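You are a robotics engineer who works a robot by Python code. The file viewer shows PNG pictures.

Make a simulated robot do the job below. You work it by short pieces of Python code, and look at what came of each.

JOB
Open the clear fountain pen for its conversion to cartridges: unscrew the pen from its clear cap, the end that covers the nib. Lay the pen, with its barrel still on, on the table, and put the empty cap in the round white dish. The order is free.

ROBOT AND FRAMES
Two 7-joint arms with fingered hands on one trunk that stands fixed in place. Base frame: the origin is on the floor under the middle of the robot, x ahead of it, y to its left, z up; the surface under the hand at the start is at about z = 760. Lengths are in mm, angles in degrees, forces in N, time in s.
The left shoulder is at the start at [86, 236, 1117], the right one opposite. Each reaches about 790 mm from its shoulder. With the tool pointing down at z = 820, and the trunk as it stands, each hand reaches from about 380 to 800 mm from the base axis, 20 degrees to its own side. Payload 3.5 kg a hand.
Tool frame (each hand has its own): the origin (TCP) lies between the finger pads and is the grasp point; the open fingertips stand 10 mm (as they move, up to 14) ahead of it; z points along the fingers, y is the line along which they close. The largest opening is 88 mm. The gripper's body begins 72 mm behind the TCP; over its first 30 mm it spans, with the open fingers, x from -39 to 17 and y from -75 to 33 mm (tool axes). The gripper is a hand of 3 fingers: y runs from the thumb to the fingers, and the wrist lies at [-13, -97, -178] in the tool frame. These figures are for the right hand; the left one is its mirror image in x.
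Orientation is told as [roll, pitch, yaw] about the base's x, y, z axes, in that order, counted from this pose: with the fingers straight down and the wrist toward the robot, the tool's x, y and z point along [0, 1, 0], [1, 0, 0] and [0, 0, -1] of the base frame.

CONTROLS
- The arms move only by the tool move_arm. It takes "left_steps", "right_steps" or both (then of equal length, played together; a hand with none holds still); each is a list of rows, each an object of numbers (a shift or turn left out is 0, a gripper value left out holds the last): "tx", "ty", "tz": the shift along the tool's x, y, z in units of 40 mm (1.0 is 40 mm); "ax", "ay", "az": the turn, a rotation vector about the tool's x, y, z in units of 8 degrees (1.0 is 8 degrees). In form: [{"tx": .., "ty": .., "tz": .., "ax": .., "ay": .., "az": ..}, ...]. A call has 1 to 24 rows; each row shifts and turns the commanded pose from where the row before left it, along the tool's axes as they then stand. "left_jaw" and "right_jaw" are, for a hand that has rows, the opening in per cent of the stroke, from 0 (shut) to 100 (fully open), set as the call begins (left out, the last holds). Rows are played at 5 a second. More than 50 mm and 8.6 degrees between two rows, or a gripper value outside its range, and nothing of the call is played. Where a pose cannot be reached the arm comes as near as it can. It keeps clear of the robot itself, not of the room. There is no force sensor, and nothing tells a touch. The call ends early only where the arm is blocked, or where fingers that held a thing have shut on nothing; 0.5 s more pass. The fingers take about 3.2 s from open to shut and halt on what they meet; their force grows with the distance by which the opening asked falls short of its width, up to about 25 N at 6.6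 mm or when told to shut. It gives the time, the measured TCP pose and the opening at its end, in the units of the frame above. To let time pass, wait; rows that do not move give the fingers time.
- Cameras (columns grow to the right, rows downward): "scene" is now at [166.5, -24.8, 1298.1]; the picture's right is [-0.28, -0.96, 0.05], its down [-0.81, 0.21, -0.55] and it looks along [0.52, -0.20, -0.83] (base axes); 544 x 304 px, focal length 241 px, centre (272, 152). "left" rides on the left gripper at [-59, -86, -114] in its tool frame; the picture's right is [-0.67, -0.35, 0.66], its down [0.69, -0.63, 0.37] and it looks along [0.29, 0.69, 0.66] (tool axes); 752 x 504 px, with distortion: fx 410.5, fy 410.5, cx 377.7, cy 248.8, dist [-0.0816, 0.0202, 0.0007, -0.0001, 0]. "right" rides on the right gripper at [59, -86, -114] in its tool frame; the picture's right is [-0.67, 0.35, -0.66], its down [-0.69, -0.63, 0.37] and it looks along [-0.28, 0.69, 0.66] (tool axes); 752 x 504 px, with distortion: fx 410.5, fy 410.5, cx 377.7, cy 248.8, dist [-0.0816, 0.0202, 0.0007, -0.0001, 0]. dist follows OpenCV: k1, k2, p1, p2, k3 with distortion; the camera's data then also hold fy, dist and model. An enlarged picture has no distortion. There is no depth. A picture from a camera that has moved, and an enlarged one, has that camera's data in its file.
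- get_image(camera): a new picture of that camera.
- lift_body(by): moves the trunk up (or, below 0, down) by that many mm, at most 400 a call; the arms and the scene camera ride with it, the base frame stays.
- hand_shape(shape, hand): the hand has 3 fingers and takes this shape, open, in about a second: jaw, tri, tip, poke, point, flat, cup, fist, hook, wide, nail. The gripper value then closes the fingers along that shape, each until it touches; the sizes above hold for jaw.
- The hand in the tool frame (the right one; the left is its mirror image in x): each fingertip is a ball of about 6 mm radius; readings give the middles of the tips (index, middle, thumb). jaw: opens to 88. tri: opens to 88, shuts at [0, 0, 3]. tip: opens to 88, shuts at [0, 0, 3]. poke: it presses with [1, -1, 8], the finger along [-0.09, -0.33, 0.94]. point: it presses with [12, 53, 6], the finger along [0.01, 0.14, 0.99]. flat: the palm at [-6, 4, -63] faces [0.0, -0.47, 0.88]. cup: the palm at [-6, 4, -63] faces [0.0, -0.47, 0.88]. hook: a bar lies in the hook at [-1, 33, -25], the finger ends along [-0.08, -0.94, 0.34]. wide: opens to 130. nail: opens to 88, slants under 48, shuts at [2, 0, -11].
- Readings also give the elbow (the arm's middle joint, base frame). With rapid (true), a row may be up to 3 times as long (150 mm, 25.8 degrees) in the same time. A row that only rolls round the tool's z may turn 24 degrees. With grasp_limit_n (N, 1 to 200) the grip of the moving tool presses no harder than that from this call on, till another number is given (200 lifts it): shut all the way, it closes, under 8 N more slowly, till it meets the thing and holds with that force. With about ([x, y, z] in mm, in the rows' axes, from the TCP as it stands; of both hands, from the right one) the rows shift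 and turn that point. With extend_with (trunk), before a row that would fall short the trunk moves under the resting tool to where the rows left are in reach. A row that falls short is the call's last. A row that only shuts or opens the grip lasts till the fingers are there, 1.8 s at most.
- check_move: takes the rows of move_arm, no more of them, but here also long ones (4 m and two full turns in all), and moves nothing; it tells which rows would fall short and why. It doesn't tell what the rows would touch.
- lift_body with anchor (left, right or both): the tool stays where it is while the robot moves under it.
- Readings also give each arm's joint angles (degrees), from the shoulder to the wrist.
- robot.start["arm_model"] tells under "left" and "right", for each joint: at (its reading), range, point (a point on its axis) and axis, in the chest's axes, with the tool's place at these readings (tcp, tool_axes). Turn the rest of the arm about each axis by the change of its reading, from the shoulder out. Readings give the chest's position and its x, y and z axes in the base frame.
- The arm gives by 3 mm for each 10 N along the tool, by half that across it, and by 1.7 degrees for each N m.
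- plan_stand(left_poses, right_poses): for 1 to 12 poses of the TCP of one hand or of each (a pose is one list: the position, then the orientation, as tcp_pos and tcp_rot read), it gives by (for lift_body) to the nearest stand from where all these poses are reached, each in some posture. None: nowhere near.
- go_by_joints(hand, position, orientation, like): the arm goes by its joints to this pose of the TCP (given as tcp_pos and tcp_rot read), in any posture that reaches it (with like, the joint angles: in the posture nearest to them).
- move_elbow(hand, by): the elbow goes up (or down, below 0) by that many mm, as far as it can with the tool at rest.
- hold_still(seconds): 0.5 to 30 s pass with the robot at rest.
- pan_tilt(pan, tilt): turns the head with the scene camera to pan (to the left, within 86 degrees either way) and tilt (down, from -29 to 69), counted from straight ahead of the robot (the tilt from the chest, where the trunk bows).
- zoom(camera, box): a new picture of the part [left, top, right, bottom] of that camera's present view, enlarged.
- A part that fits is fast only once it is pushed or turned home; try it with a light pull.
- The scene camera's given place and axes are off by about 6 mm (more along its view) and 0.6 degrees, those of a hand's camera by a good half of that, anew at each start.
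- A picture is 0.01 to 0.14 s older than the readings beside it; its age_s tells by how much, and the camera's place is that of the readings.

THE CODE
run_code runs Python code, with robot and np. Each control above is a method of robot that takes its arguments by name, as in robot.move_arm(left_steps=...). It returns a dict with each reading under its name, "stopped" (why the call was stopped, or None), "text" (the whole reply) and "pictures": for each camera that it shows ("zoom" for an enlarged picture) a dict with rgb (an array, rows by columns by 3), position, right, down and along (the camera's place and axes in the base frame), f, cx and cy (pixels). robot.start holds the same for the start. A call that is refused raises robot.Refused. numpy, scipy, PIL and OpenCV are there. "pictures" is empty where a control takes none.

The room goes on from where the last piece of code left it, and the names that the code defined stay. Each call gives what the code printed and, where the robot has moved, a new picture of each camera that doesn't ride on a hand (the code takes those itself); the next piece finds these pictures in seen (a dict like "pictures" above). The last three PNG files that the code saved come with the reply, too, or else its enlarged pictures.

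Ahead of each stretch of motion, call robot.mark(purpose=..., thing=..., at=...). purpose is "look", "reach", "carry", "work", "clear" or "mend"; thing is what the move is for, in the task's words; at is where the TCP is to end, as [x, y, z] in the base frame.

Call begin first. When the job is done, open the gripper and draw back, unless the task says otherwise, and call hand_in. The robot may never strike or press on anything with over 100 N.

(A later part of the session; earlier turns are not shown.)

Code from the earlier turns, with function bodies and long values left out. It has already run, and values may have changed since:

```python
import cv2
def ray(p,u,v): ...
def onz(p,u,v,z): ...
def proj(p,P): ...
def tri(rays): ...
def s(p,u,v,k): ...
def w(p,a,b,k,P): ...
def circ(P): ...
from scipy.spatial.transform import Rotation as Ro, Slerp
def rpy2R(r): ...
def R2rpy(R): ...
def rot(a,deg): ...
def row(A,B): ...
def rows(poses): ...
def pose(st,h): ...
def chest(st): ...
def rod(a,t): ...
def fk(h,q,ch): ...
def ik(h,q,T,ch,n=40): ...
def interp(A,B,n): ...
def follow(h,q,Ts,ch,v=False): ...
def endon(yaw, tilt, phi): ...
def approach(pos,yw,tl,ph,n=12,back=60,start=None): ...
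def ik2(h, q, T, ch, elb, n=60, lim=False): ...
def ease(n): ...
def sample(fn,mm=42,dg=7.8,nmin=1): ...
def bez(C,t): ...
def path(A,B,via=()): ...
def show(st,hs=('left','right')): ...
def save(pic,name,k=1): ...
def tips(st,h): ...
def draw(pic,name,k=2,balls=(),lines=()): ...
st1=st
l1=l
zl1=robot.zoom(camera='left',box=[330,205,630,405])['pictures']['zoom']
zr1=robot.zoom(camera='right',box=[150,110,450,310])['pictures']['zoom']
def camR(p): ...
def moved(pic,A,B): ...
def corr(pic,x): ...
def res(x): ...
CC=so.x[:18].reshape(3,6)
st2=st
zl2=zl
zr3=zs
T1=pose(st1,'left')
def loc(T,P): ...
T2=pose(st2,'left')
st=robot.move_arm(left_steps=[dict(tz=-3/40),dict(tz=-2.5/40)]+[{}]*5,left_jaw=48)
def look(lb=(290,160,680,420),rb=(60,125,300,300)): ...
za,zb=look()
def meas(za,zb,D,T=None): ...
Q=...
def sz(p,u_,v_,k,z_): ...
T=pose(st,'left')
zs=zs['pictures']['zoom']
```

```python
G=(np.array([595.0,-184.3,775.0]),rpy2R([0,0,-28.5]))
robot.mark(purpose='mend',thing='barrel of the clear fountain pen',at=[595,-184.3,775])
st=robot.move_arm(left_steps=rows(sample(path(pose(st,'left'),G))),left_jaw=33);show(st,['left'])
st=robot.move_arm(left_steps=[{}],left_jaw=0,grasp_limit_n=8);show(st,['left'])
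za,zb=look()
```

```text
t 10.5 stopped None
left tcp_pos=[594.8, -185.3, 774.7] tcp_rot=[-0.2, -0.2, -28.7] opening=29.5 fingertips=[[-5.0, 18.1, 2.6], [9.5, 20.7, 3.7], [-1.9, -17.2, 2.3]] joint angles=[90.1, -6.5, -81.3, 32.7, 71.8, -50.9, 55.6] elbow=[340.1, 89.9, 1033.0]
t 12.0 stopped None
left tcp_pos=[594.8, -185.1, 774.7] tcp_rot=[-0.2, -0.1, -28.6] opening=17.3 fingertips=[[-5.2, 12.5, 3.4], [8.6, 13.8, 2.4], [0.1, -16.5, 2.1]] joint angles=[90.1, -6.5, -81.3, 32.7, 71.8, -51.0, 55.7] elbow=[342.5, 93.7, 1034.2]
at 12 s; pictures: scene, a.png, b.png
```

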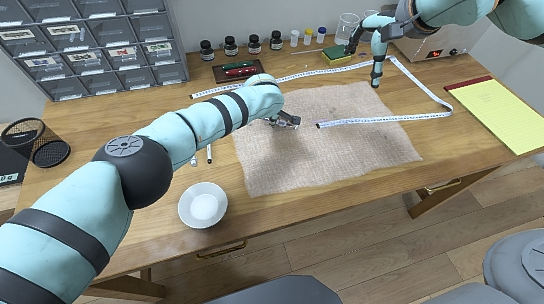

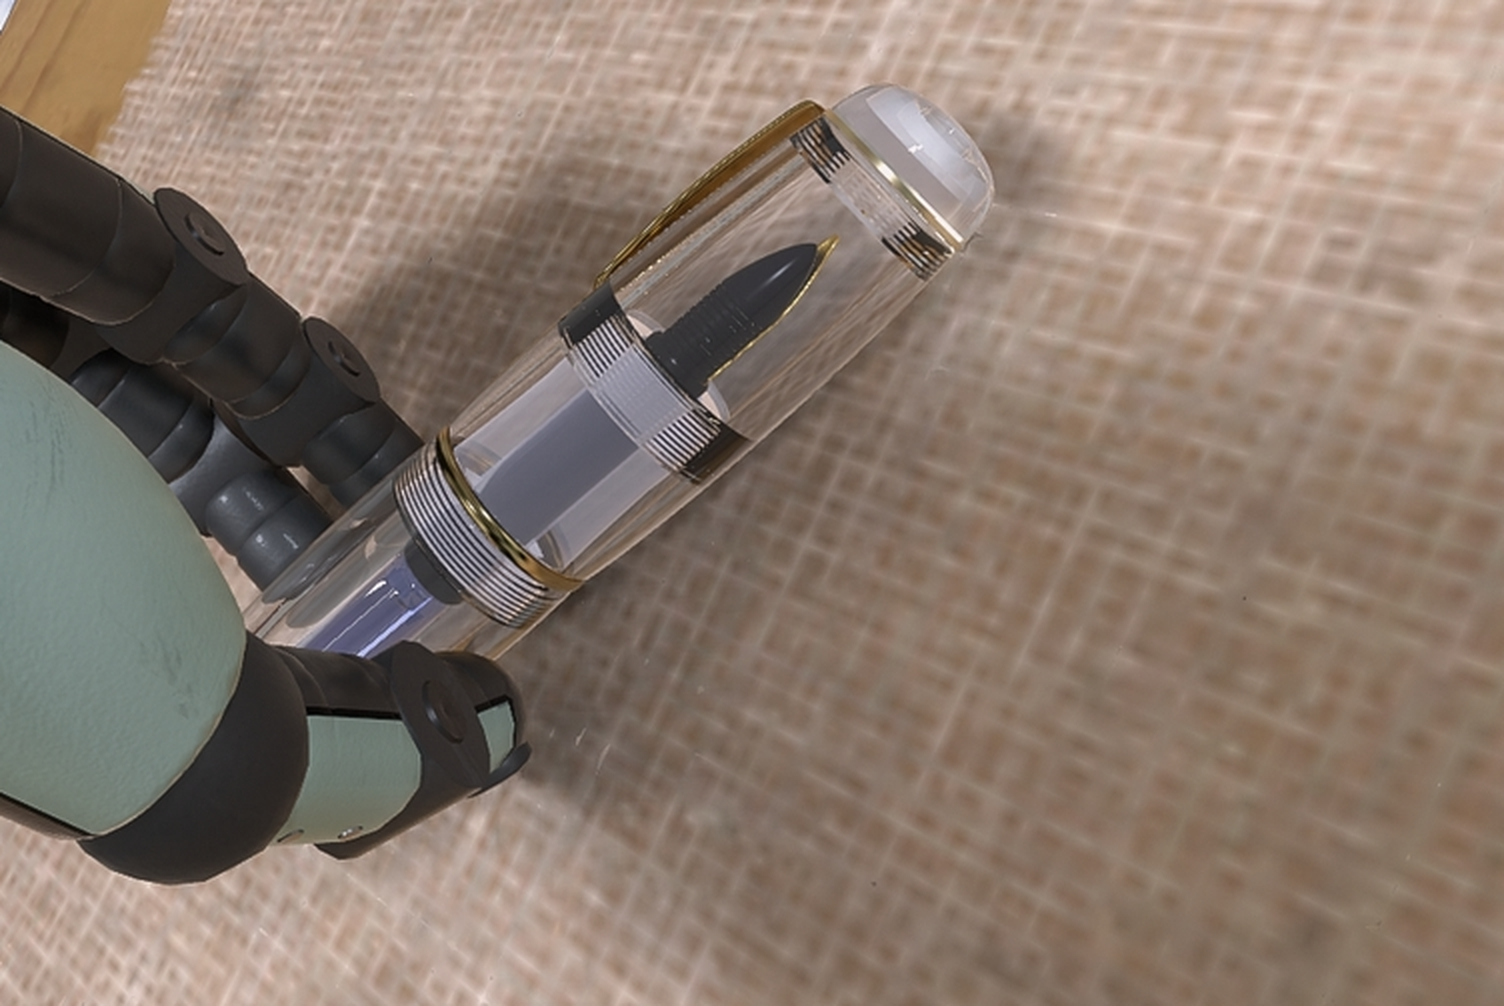

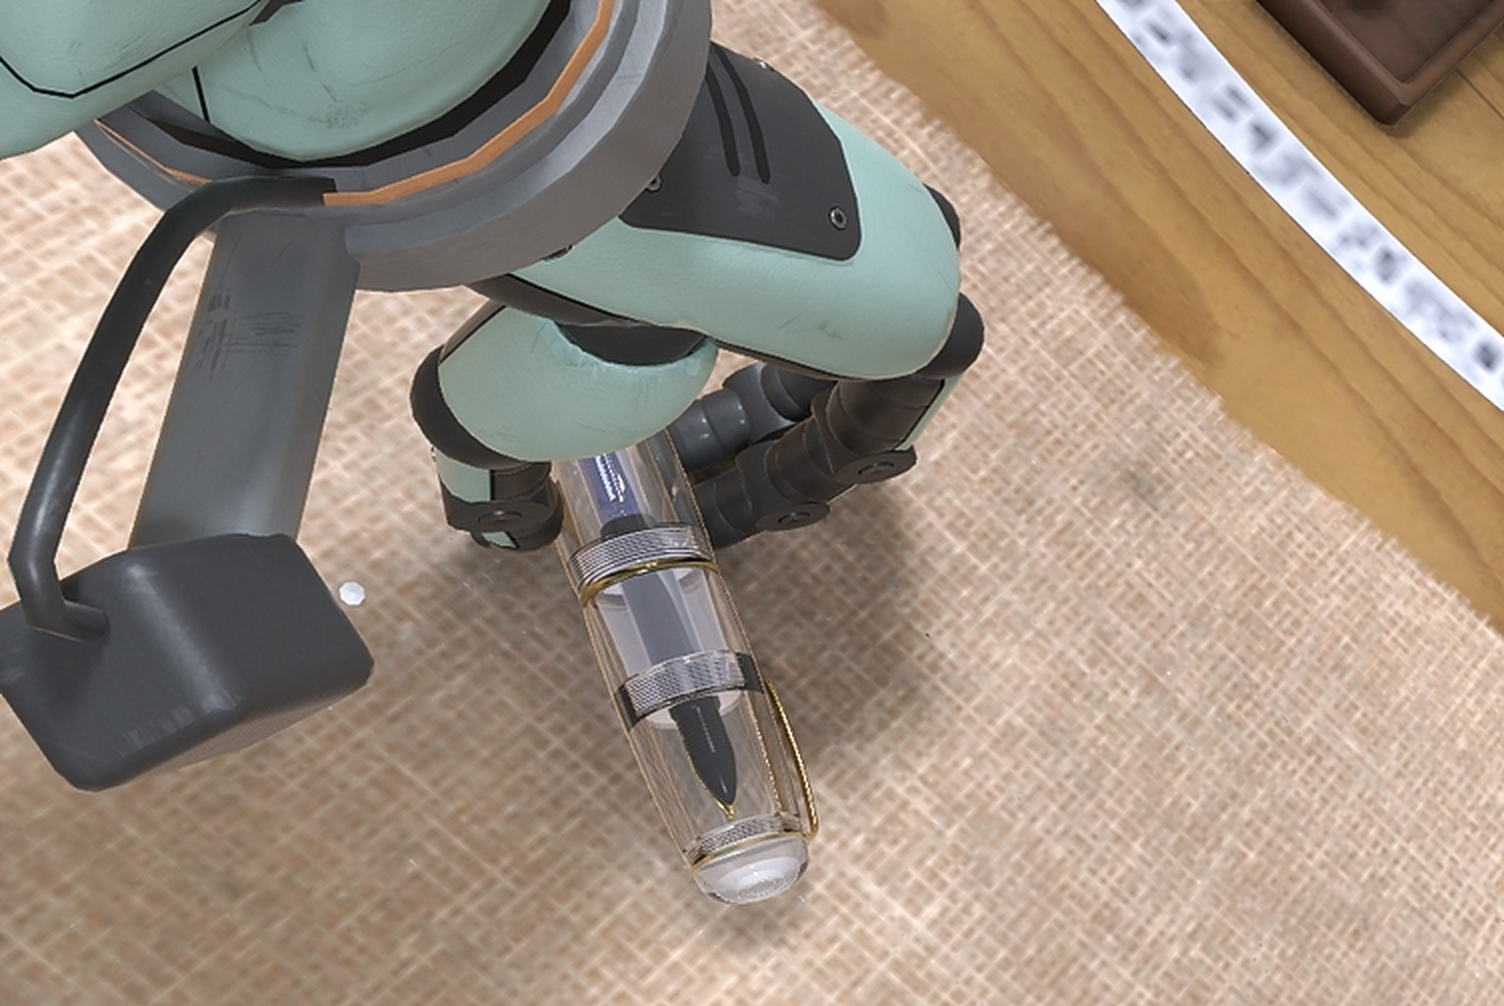

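```python
zaA,zbA=za,zb
st=robot.move_arm(left_steps=[{},{}],left_jaw=0,grasp_limit_n=16);show(st,['left'])
za,zb=look()
```

```text
t 12.7 stopped None
left tcp_pos=[594.9, -185.1, 774.7] tcp_rot=[-0.2, -0.1, -28.6] opening=14.9 fingertips=[[-5.1, 11.8, 4.1], [8.5, 12.7, 3.3], [0.1, -16.5, 2.1]] joint angles=[90.1, -6.5, -81.3, 32.7, 71.8, -50.9, 55.7] elbow=[342.5, 93.7, 1034.2]
at 13 s; pictures: scene, a.png, b.png
```

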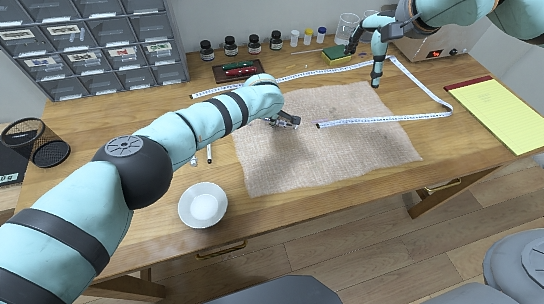

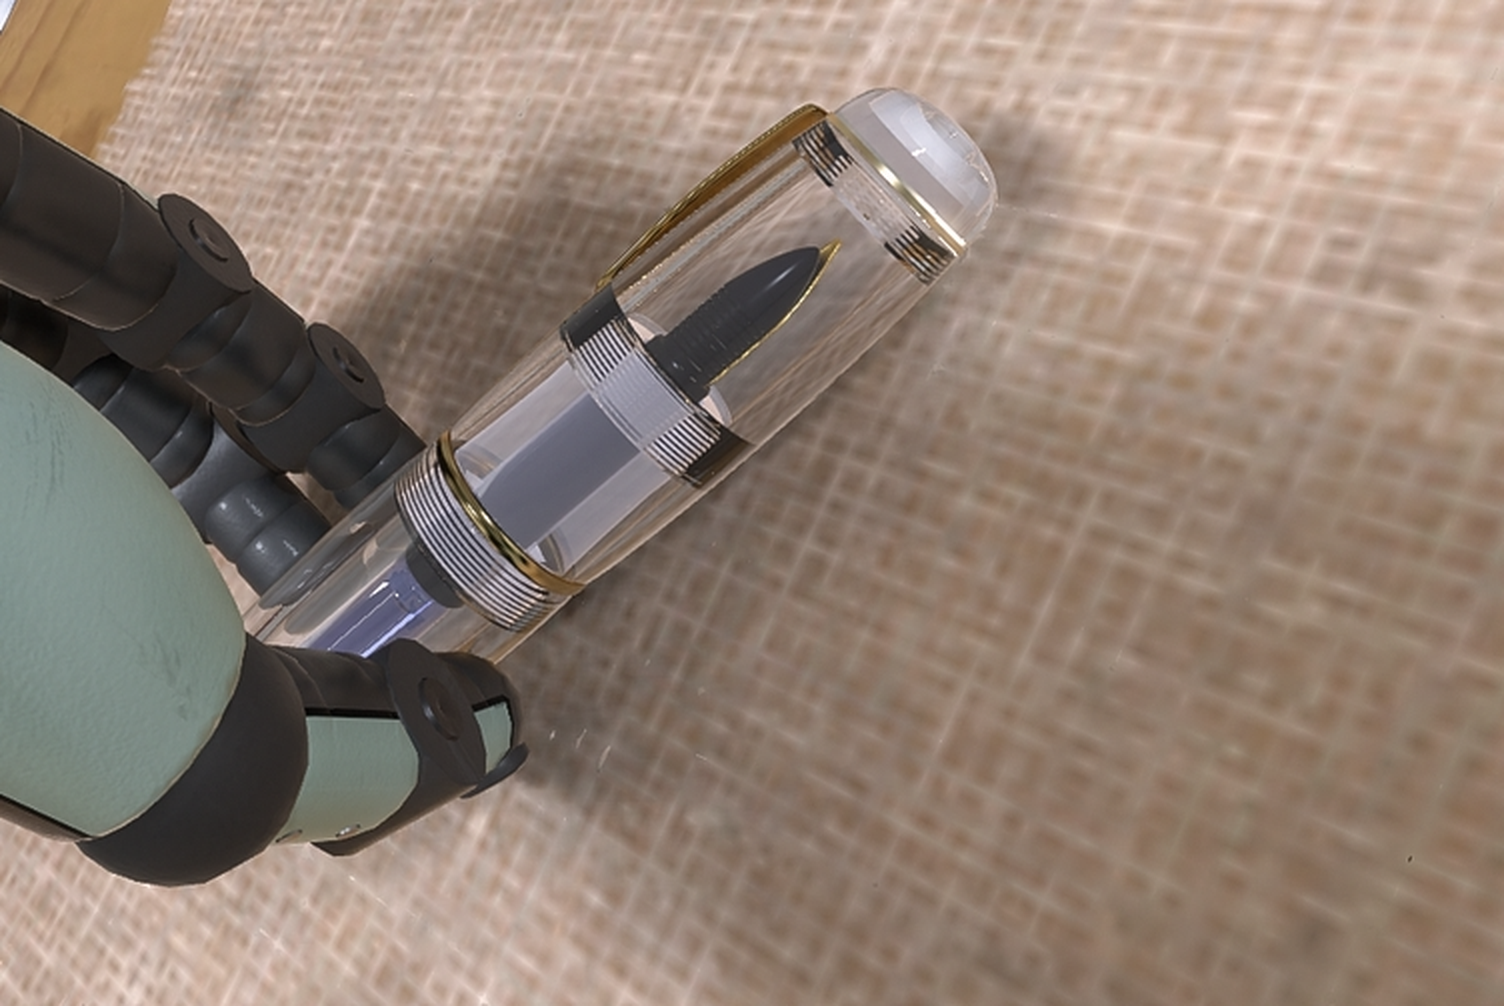

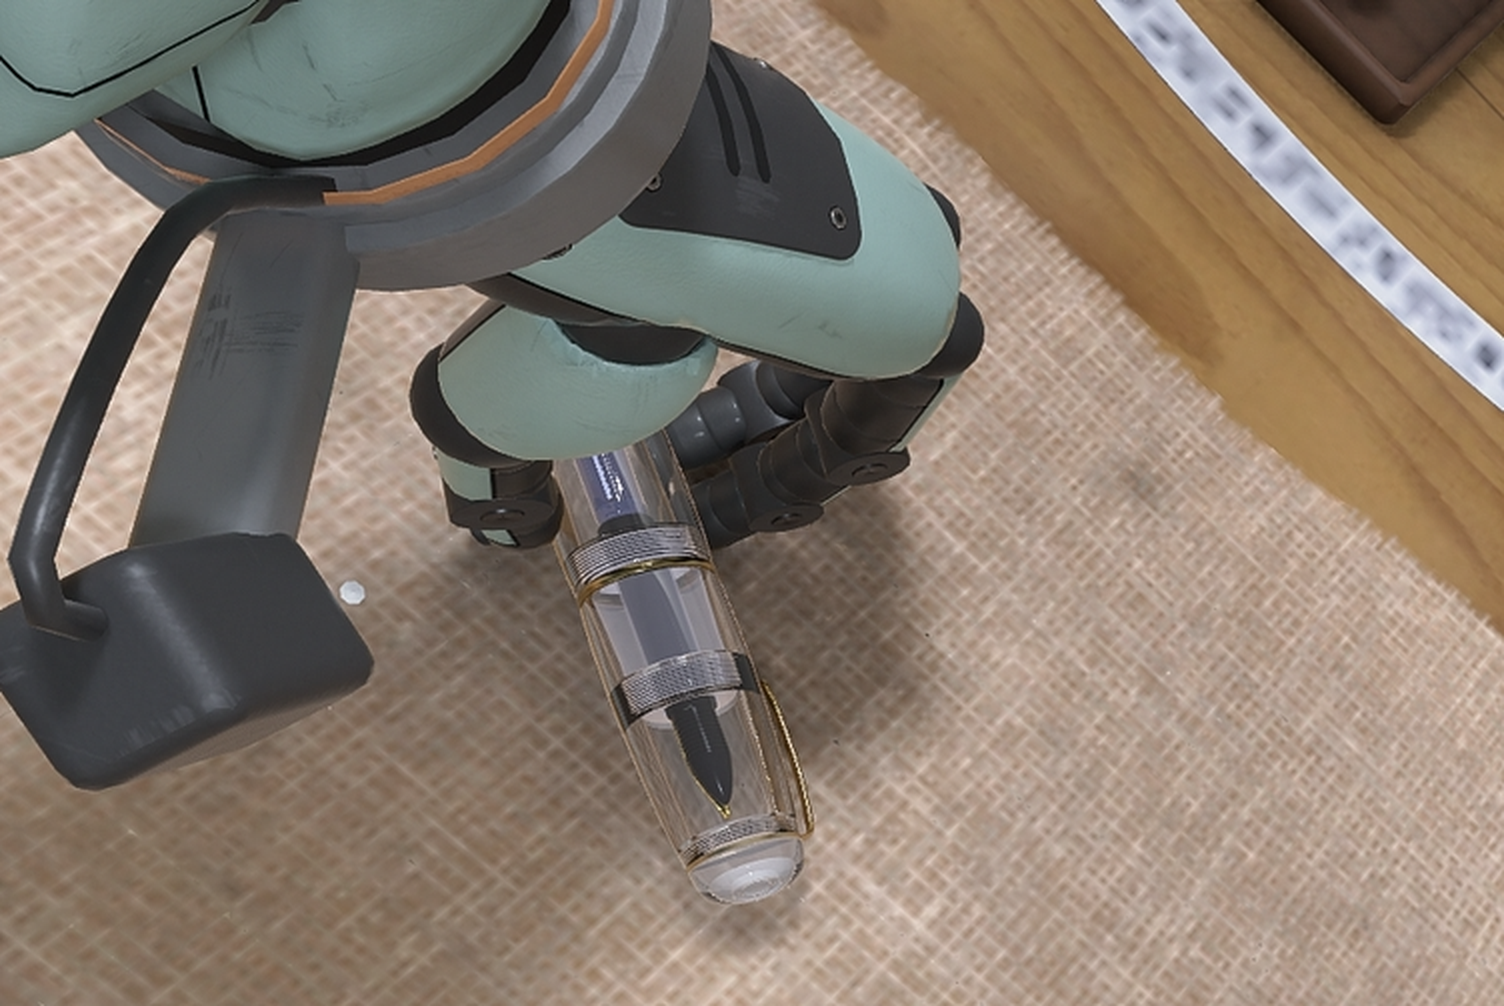

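```python
YW,TL=-32,20
E0=endon(YW,TL,0);U=E0[:,2];F=E0[:,1];UP=E0[:,0]
RING=np.array([525,-105,890.])
RL=np.array([U,F,-UP]).T
WL=(RING-RL@np.array([-16,-1.5,3]),RL);print(WL[0],R2rpy(RL))
robot.mark(purpose='carry',thing='clear fountain pen',at=WL[0].round(1).tolist())
st=robot.move_arm(left_steps=[dict(tz=-5/40),dict(tz=-10/40),dict(tz=-10/40)]);show(st,['left'])
za,zb=look()
ch=chest(st)
PL=sample(path(pose(st,'left'),WL,via=[[585,-175,860]]),mm=25,dg=5)
print(len(PL),robot.check_move(left_steps=rows(PL))['text'])
print(follow('left',st['left_joint angles'],PL,ch)[-1][0])
PRE=(RING-85*U,endon(YW,TL,250))
q=np.array([50,55,-60,94,15,65,-15.])
for ph in (250,205,160,115,70,40):
    q,e,P=ik2('right',q,(RING-35*U,endon(YW,TL,ph)),ch,[230,-470,1010]);print(ph,q.round(),round(e,4),P[3].round(),P[5].round())
qpre,e,P=ik2('right',[50,55,-60,94,15,65,-15.],PRE,ch,[230,-470,1010]);print(qpre)
q0=np.array(st['right_joint angles'])
for t in np.linspace(0,1,9):
    f=fk('right',q0+(qpre-q0)*t,ch);print(f[0].round(),f[1][:,2],(f[0]+f[1]@[59,-86,-114]).round())
```

```text
[534.78 -92.17 887.35] [-20.   0. -32.]
t 13.9 stopped None
left tcp_pos=[594.7, -185.0, 800.5] tcp_rot=[-0.2, -0.1, -28.6] opening=14.5 fingertips=[[-5.1, 11.8, 4.1], [8.5, 12.7, 3.3], [0.1, -16.5, 2.1]] joint angles=[93.1, -3.1, -83.2, 38.6, 74.8, -53.6, 59.5] elbow=[352.3, 104.3, 1052.3]
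10 every row is in reach
left fingertips at the last pose, as now bent (base frame): [[541.0, -103.0, 884.0], [549.0, -92.0, 880.0], [520.0, -83.0, 884.0]]
[ 88.21  32.68 -75.4   88.19  81.23 -53.04  69.26]
250 [ 48.  65. -65.  96.  16.  55.   1.] 0.0 [ 236. -479. 1008.] [ 442. -324.  881.]
205 [ 49.  62. -51.  90. -32.  67.   0.] 0.0 [ 249. -468. 1005.] [ 493. -333.  935.]
160 [ 51.  60. -41.  95. -73.  76.  -8.] 0.0 [ 258. -462. 1008.] [ 501. -308. 1005.]
115 [  50.   60.  -37.  110. -110.   80.  -17.] 0.0 [ 258. -463. 1010.] [ 461. -263. 1050.]
70 [  48.   62.  -41.  125. -147.   79.  -26.] 0.0 [ 249. -469. 1007.] [ 396. -226. 1044.]
40 [  46.   64.  -48.  131. -174.   73.  -31.] 0.0 [ 237. -476. 1005.] [ 359. -216. 1012.]
[ 41.78  73.21 -59.48 101.28  14.12  58.62   2.14]
[ 468. -301. 1032.] [-0.  0. -1.] [ 382. -242. 1146.]
[ 439. -256.  993.] [-0.26  0.41 -0.87] [ 408. -234. 1143.]
[ 415. -215.  978.] [-0.36  0.75 -0.56] [ 443. -242. 1127.]
[ 404. -183.  977.] [-0.26  0.95 -0.2 ] [ 476. -260. 1091.]
[ 408. -163.  981.] [0.   1.   0.05] [ 493. -280. 1034.]
[ 422. -154.  979.] [0.3  0.95 0.11] [ 487. -294.  968.]
[ 443. -154.  968.] [ 0.52  0.86 -0.  ] [ 458. -297.  911.]
[ 463. -161.  948.] [ 0.58  0.79 -0.19] [ 419. -290.  875.]
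[ 483. -173.  919.] [ 0.5   0.8  -0.34] [ 386. -279.  863.]
at 14 s; pictures: scene, a.png, b.png
```

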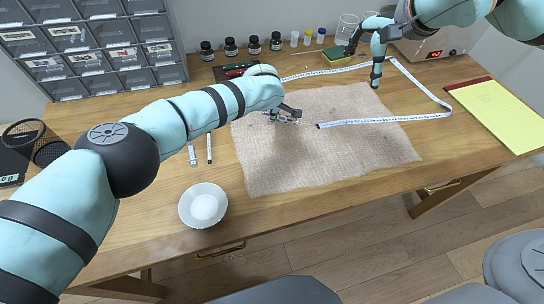

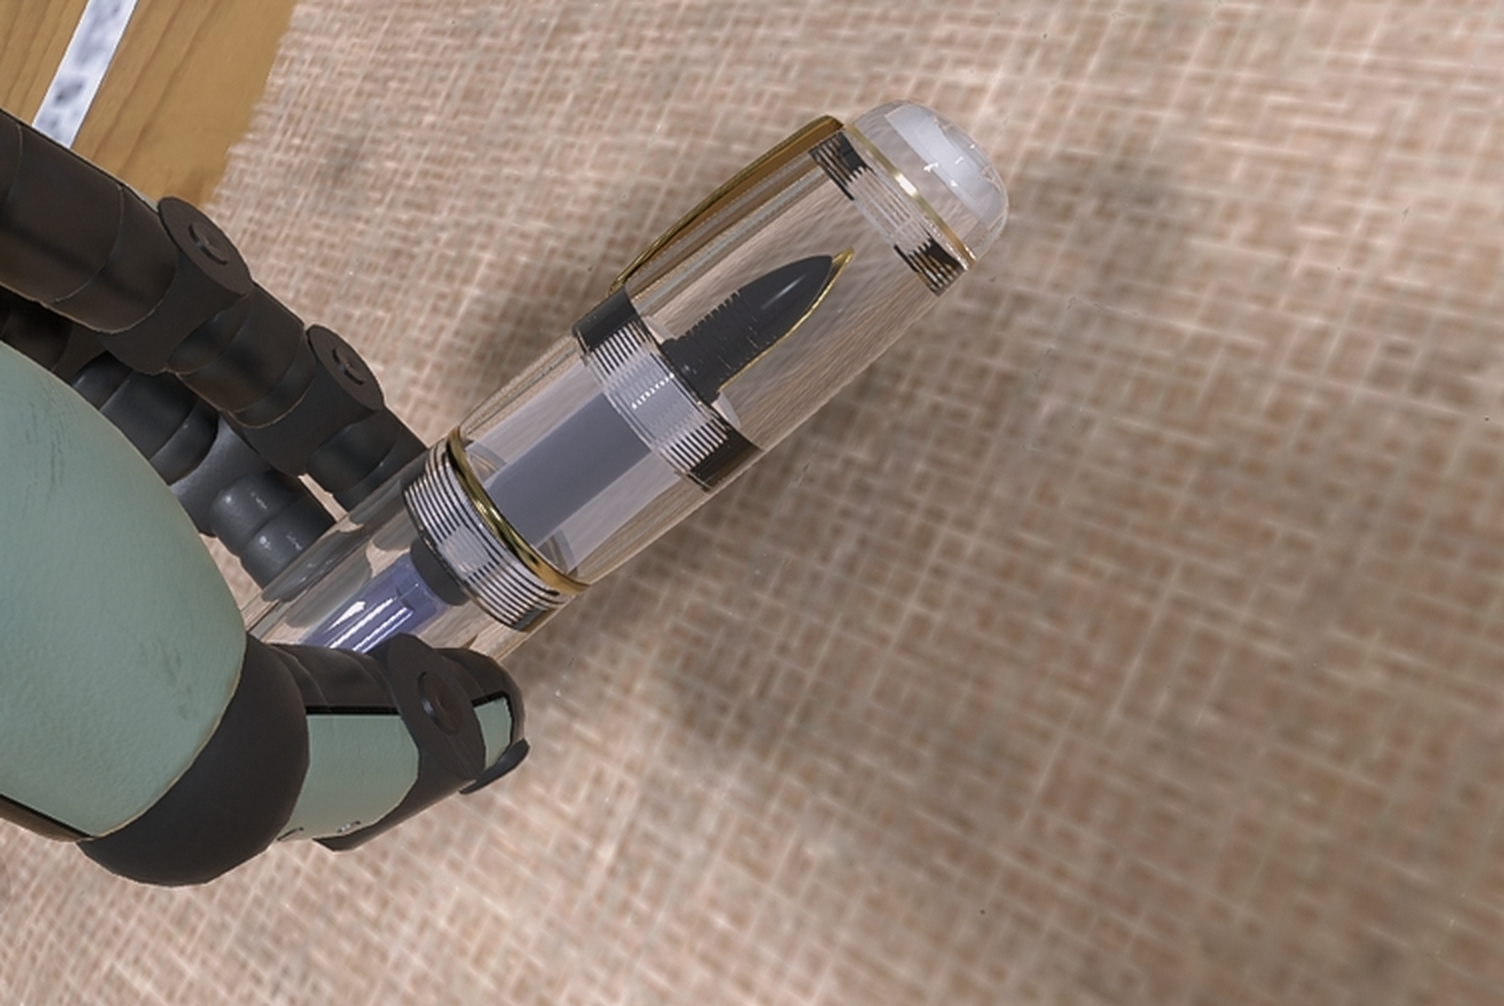

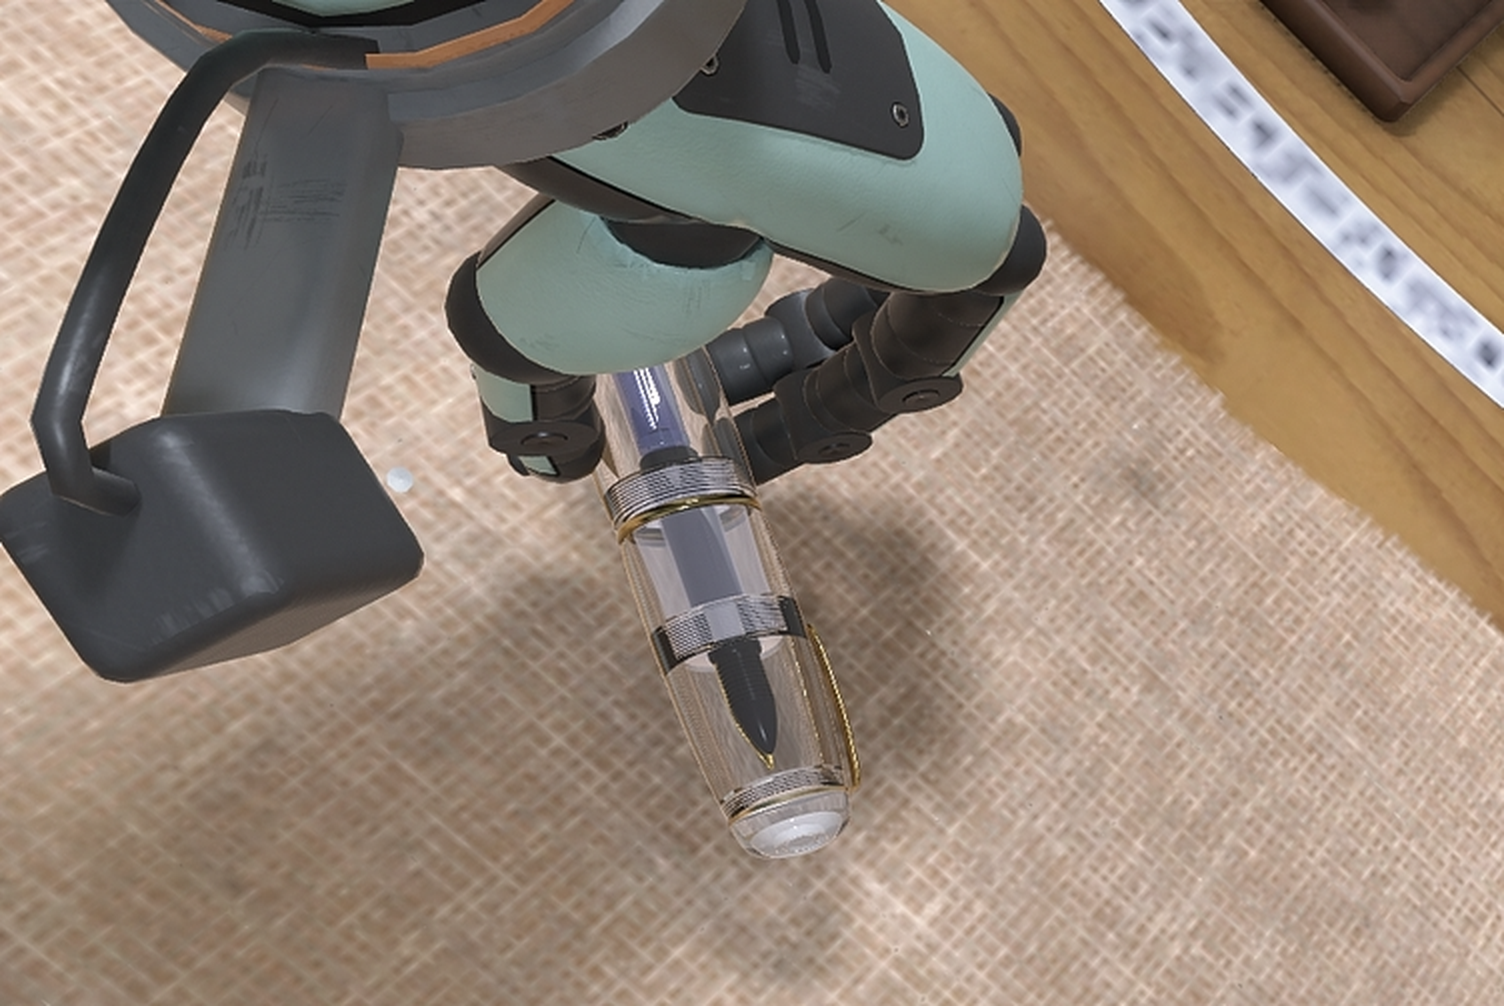

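```python
def shift(A,B,boxes):
    a=cv2.cvtColor(A['rgb'],cv2.COLOR_RGB2GRAY);b=cv2.cvtColor(B['rgb'],cv2.COLOR_RGB2GRAY)
    p0=np.array(boxes,np.float32).reshape(-1,1,2)/2
    p1,ok,_=cv2.calcOpticalFlowPyrLK(a,b,p0,None,winSize=(31,31),maxLevel=2);return (p1-p0).reshape(-1,2)*2
zaB=za
st=robot.hold_still(seconds=1.5);show(st,['left'])
za,zb=look()
print(shift(zaB,za,[(835,265),(500,540),(430,700),(345,365)]))
```

```text
t 15.4 stopped None
left tcp_pos=[594.8, -185.1, 800.6] tcp_rot=[-0.2, -0.1, -28.6] opening=14.5 fingertips=[[-5.1, 11.8, 4.1], [8.5, 12.7, 3.3], [0.1, -16.5, 2.1]] joint angles=[93.1, -3.2, -83.2, 38.6, 74.8, -53.6, 59.5] elbow=[352.3, 104.3, 1052.3]
[[-0.28  0.31]
 [ 0.02  0.03]
 [ 0.13  0.02]
 [ 0.09  0.37]]
at 15 s; pictures: scene, a.png, b.png
```

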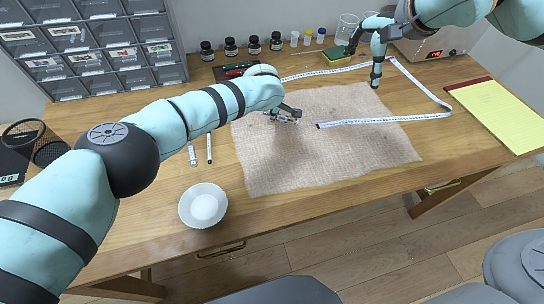

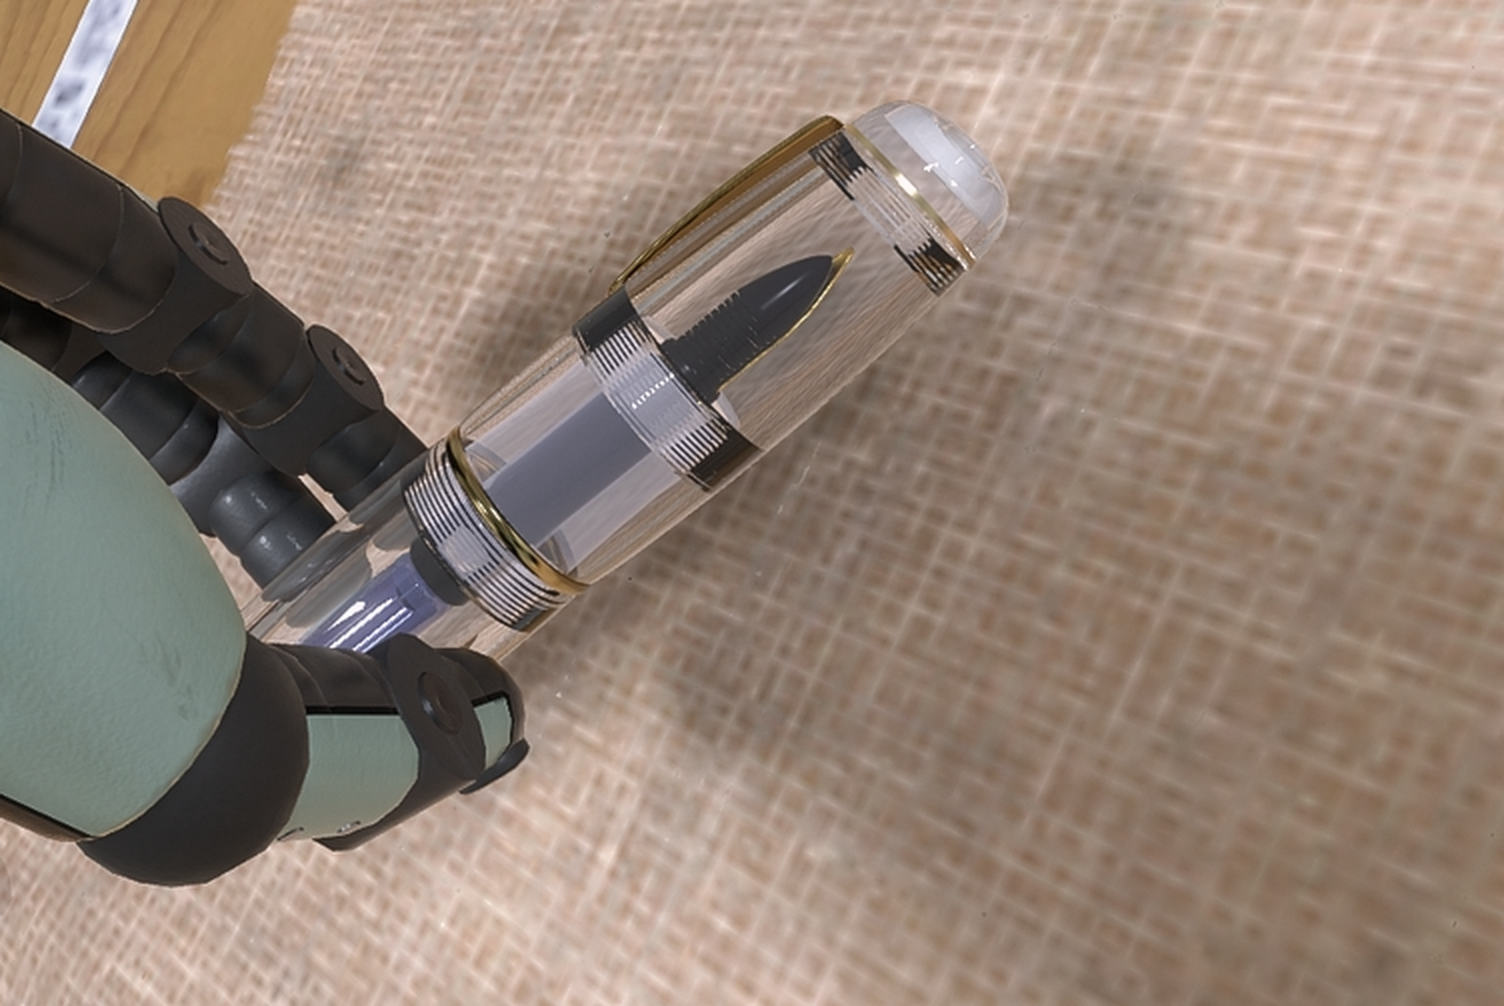

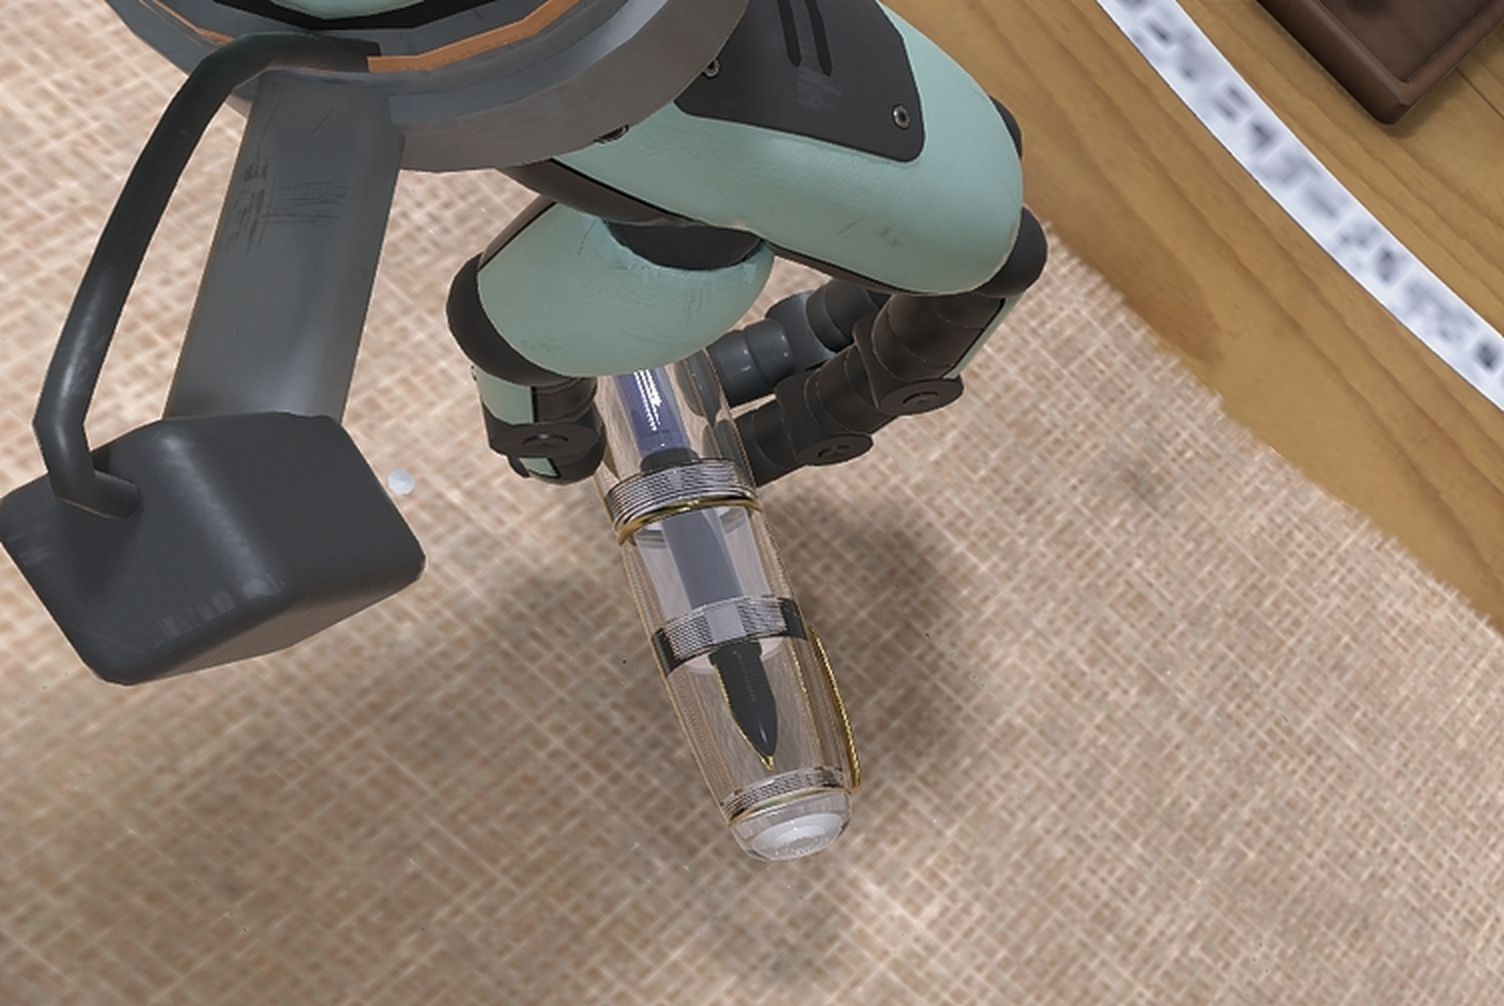

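```python
PRE=(RING-88*U,endon(YW,TL,250))
Rn=pose(st,'right')
fa=fk('right',q0,ch);fb=fk('right',qpre,ch)
ea=Ro.from_matrix(Rn[1]@fa[1].T).as_rotvec()
def fr(t):
    f=fk('right',q0+(qpre-q0)*t,ch)
    return (bez([Rn[0],[430,-260,990],PRE[0]-60*U,PRE[0]],t),Ro.from_rotvec(ea*(1-t)).as_matrix()@f[1])
def arclen(fn,N=200):
    ts=np.linspace(0,1,N);P=[fn(t) for t in ts]
    d=np.r_[0,np.cumsum([max(np.linalg.norm(b[0]-a[0])/42,np.degrees(Ro.from_matrix(a[1].T@b[1]).magnitude())/8) for a,b in zip(P[:-1],P[1:])])]
    return lambda x:fn(np.interp(x,d/d[-1],ts))
PR=sample(arclen(fr),dg=8.4,nmin=25);RR=rows(PR);print(len(RR))
S=[(RING-35*U,endon(YW,TL,ph)) for ph in range(250,69,-30)]
chk=rows(PR[:-1:3]+[PR[-1]]+S)
PL=sample(path(pose(st,'left'),WL,via=[[585,-175,860]]),mm=25,dg=5);RL_=rows(PL)
lc=rows([PL[0],PL[3],PL[6],PL[-1]])
c=robot.check_move(right_steps=chk,left_steps=lc+[{}]*(len(chk)-3));print(c['text'])
if 'every row is in reach' in c['text']:
    robot.mark(purpose='carry',thing='clear fountain pen',at=WL[0].round(1).tolist())
    st=robot.move_arm(left_steps=RL_+[{}]*(20-len(RL_)),right_steps=RR[:20],right_jaw=48);show(st)
```

```text
36
every row is in reach
left fingertips at the last pose, as now bent (base frame): [[541.0, -102.0, 884.0], [549.0, -92.0, 880.0], [520.0, -83.0, 884.0]]
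right fingertips at the last pose, as now bent (base frame): [[517.0, -156.0, 862.0], [506.0, -150.0, 856.0], [500.0, -110.0, 948.0]]
t 20.4 stopped None
left tcp_pos=[534.5, -91.3, 886.0] tcp_rot=[-19.9, 0.0, -32.1] opening=14.5 fingertips=[[-5.1, 11.8, 4.1], [8.5, 12.7, 3.3], [0.1, -16.5, 2.1]] joint angles=[88.3, 33.2, -75.5, 89.6, 80.3, -53.4, 70.6] elbow=[383.2, 287.8, 1080.0]
right tcp_pos=[452.2, -233.0, 960.5] tcp_rot=[-99.5, 49.0, 162.0] opening=42.1 fingertips=[[4.6, 27.4, 2.8], [-9.6, 27.8, 1.7], [-0.1, -27.2, 1.9]] joint angles=[33.9, 70.0, -21.1, 95.3, -70.8, 101.2, -71.4] elbow=[186.4, -504.0, 1018.0]
at 20 s; pictures: scene
```

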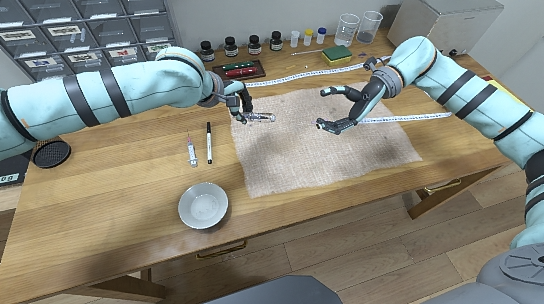

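```python
def zoomat(cam,P,half,pic=None):
    f=robot.get_image(camera=cam)['pictures'][cam];i=dict(scene=0,left=1,right=2)[cam]
    fc=corr(f,CC[i]);c=proj(fc,P);h=half*f['f']/((P-fc['position'])@fc['along']);H,W=f['rgb'].shape[:2];wd=h*W/H
    box=[max(0,c[0]-wd),max(0,c[1]-h),min(W,c[0]+wd),min(H,c[1]+h)]
    return robot.zoom(camera=cam,box=[int(b) for b in box])['pictures']['zoom']
try:
    zmid=zoomat('right',RING-10*U,55);stmid=st
except Exception as e: print(e)
robot.mark(purpose='reach',thing='clear cap',at=(RING-35*U).round(1).tolist())
st=robot.move_arm(right_steps=RR[20:]);show(st);st4=st
A4=zoomat('left',RING-25*U,42);B4=zoomat('right',RING-40*U,48);C4=zoomat('scene',RING-25*U,45)
bl=[(t,6) for t in np.r_[tips(st,'left'),tips(st,'right')]]
draw(corr(A4,CC[1]),'a.png',2,bl);draw(corr(B4,CC[2]),'b.png',2,bl);draw(corr(C4,CC[0]),'c.png',3,bl)
```

```text
t 24.0 stopped None
left tcp_pos=[534.7, -90.5, 886.0] tcp_rot=[-19.9, -0.1, -32.1] opening=14.5 fingertips=[[-5.1, 11.8, 4.1], [8.5, 12.7, 3.3], [0.1, -16.5, 2.1]] joint angles=[88.3, 33.2, -75.5, 89.7, 80.3, -53.5, 70.7] elbow=[383.2, 287.8, 1080.0]
right tcp_pos=[480.5, -176.9, 924.2] tcp_rot=[-43.4, -61.8, 104.9] opening=42.1 fingertips=[[4.6, 27.4, 2.8], [-9.6, 27.8, 1.7], [-0.1, -27.2, 1.9]] joint angles=[20.9, 58.8, -24.7, 102.3, -20.0, 52.7, 33.1] elbow=[152.5, -484.3, 944.8]
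at 24 s; pictures: scene, a.png, b.png, c.png
```

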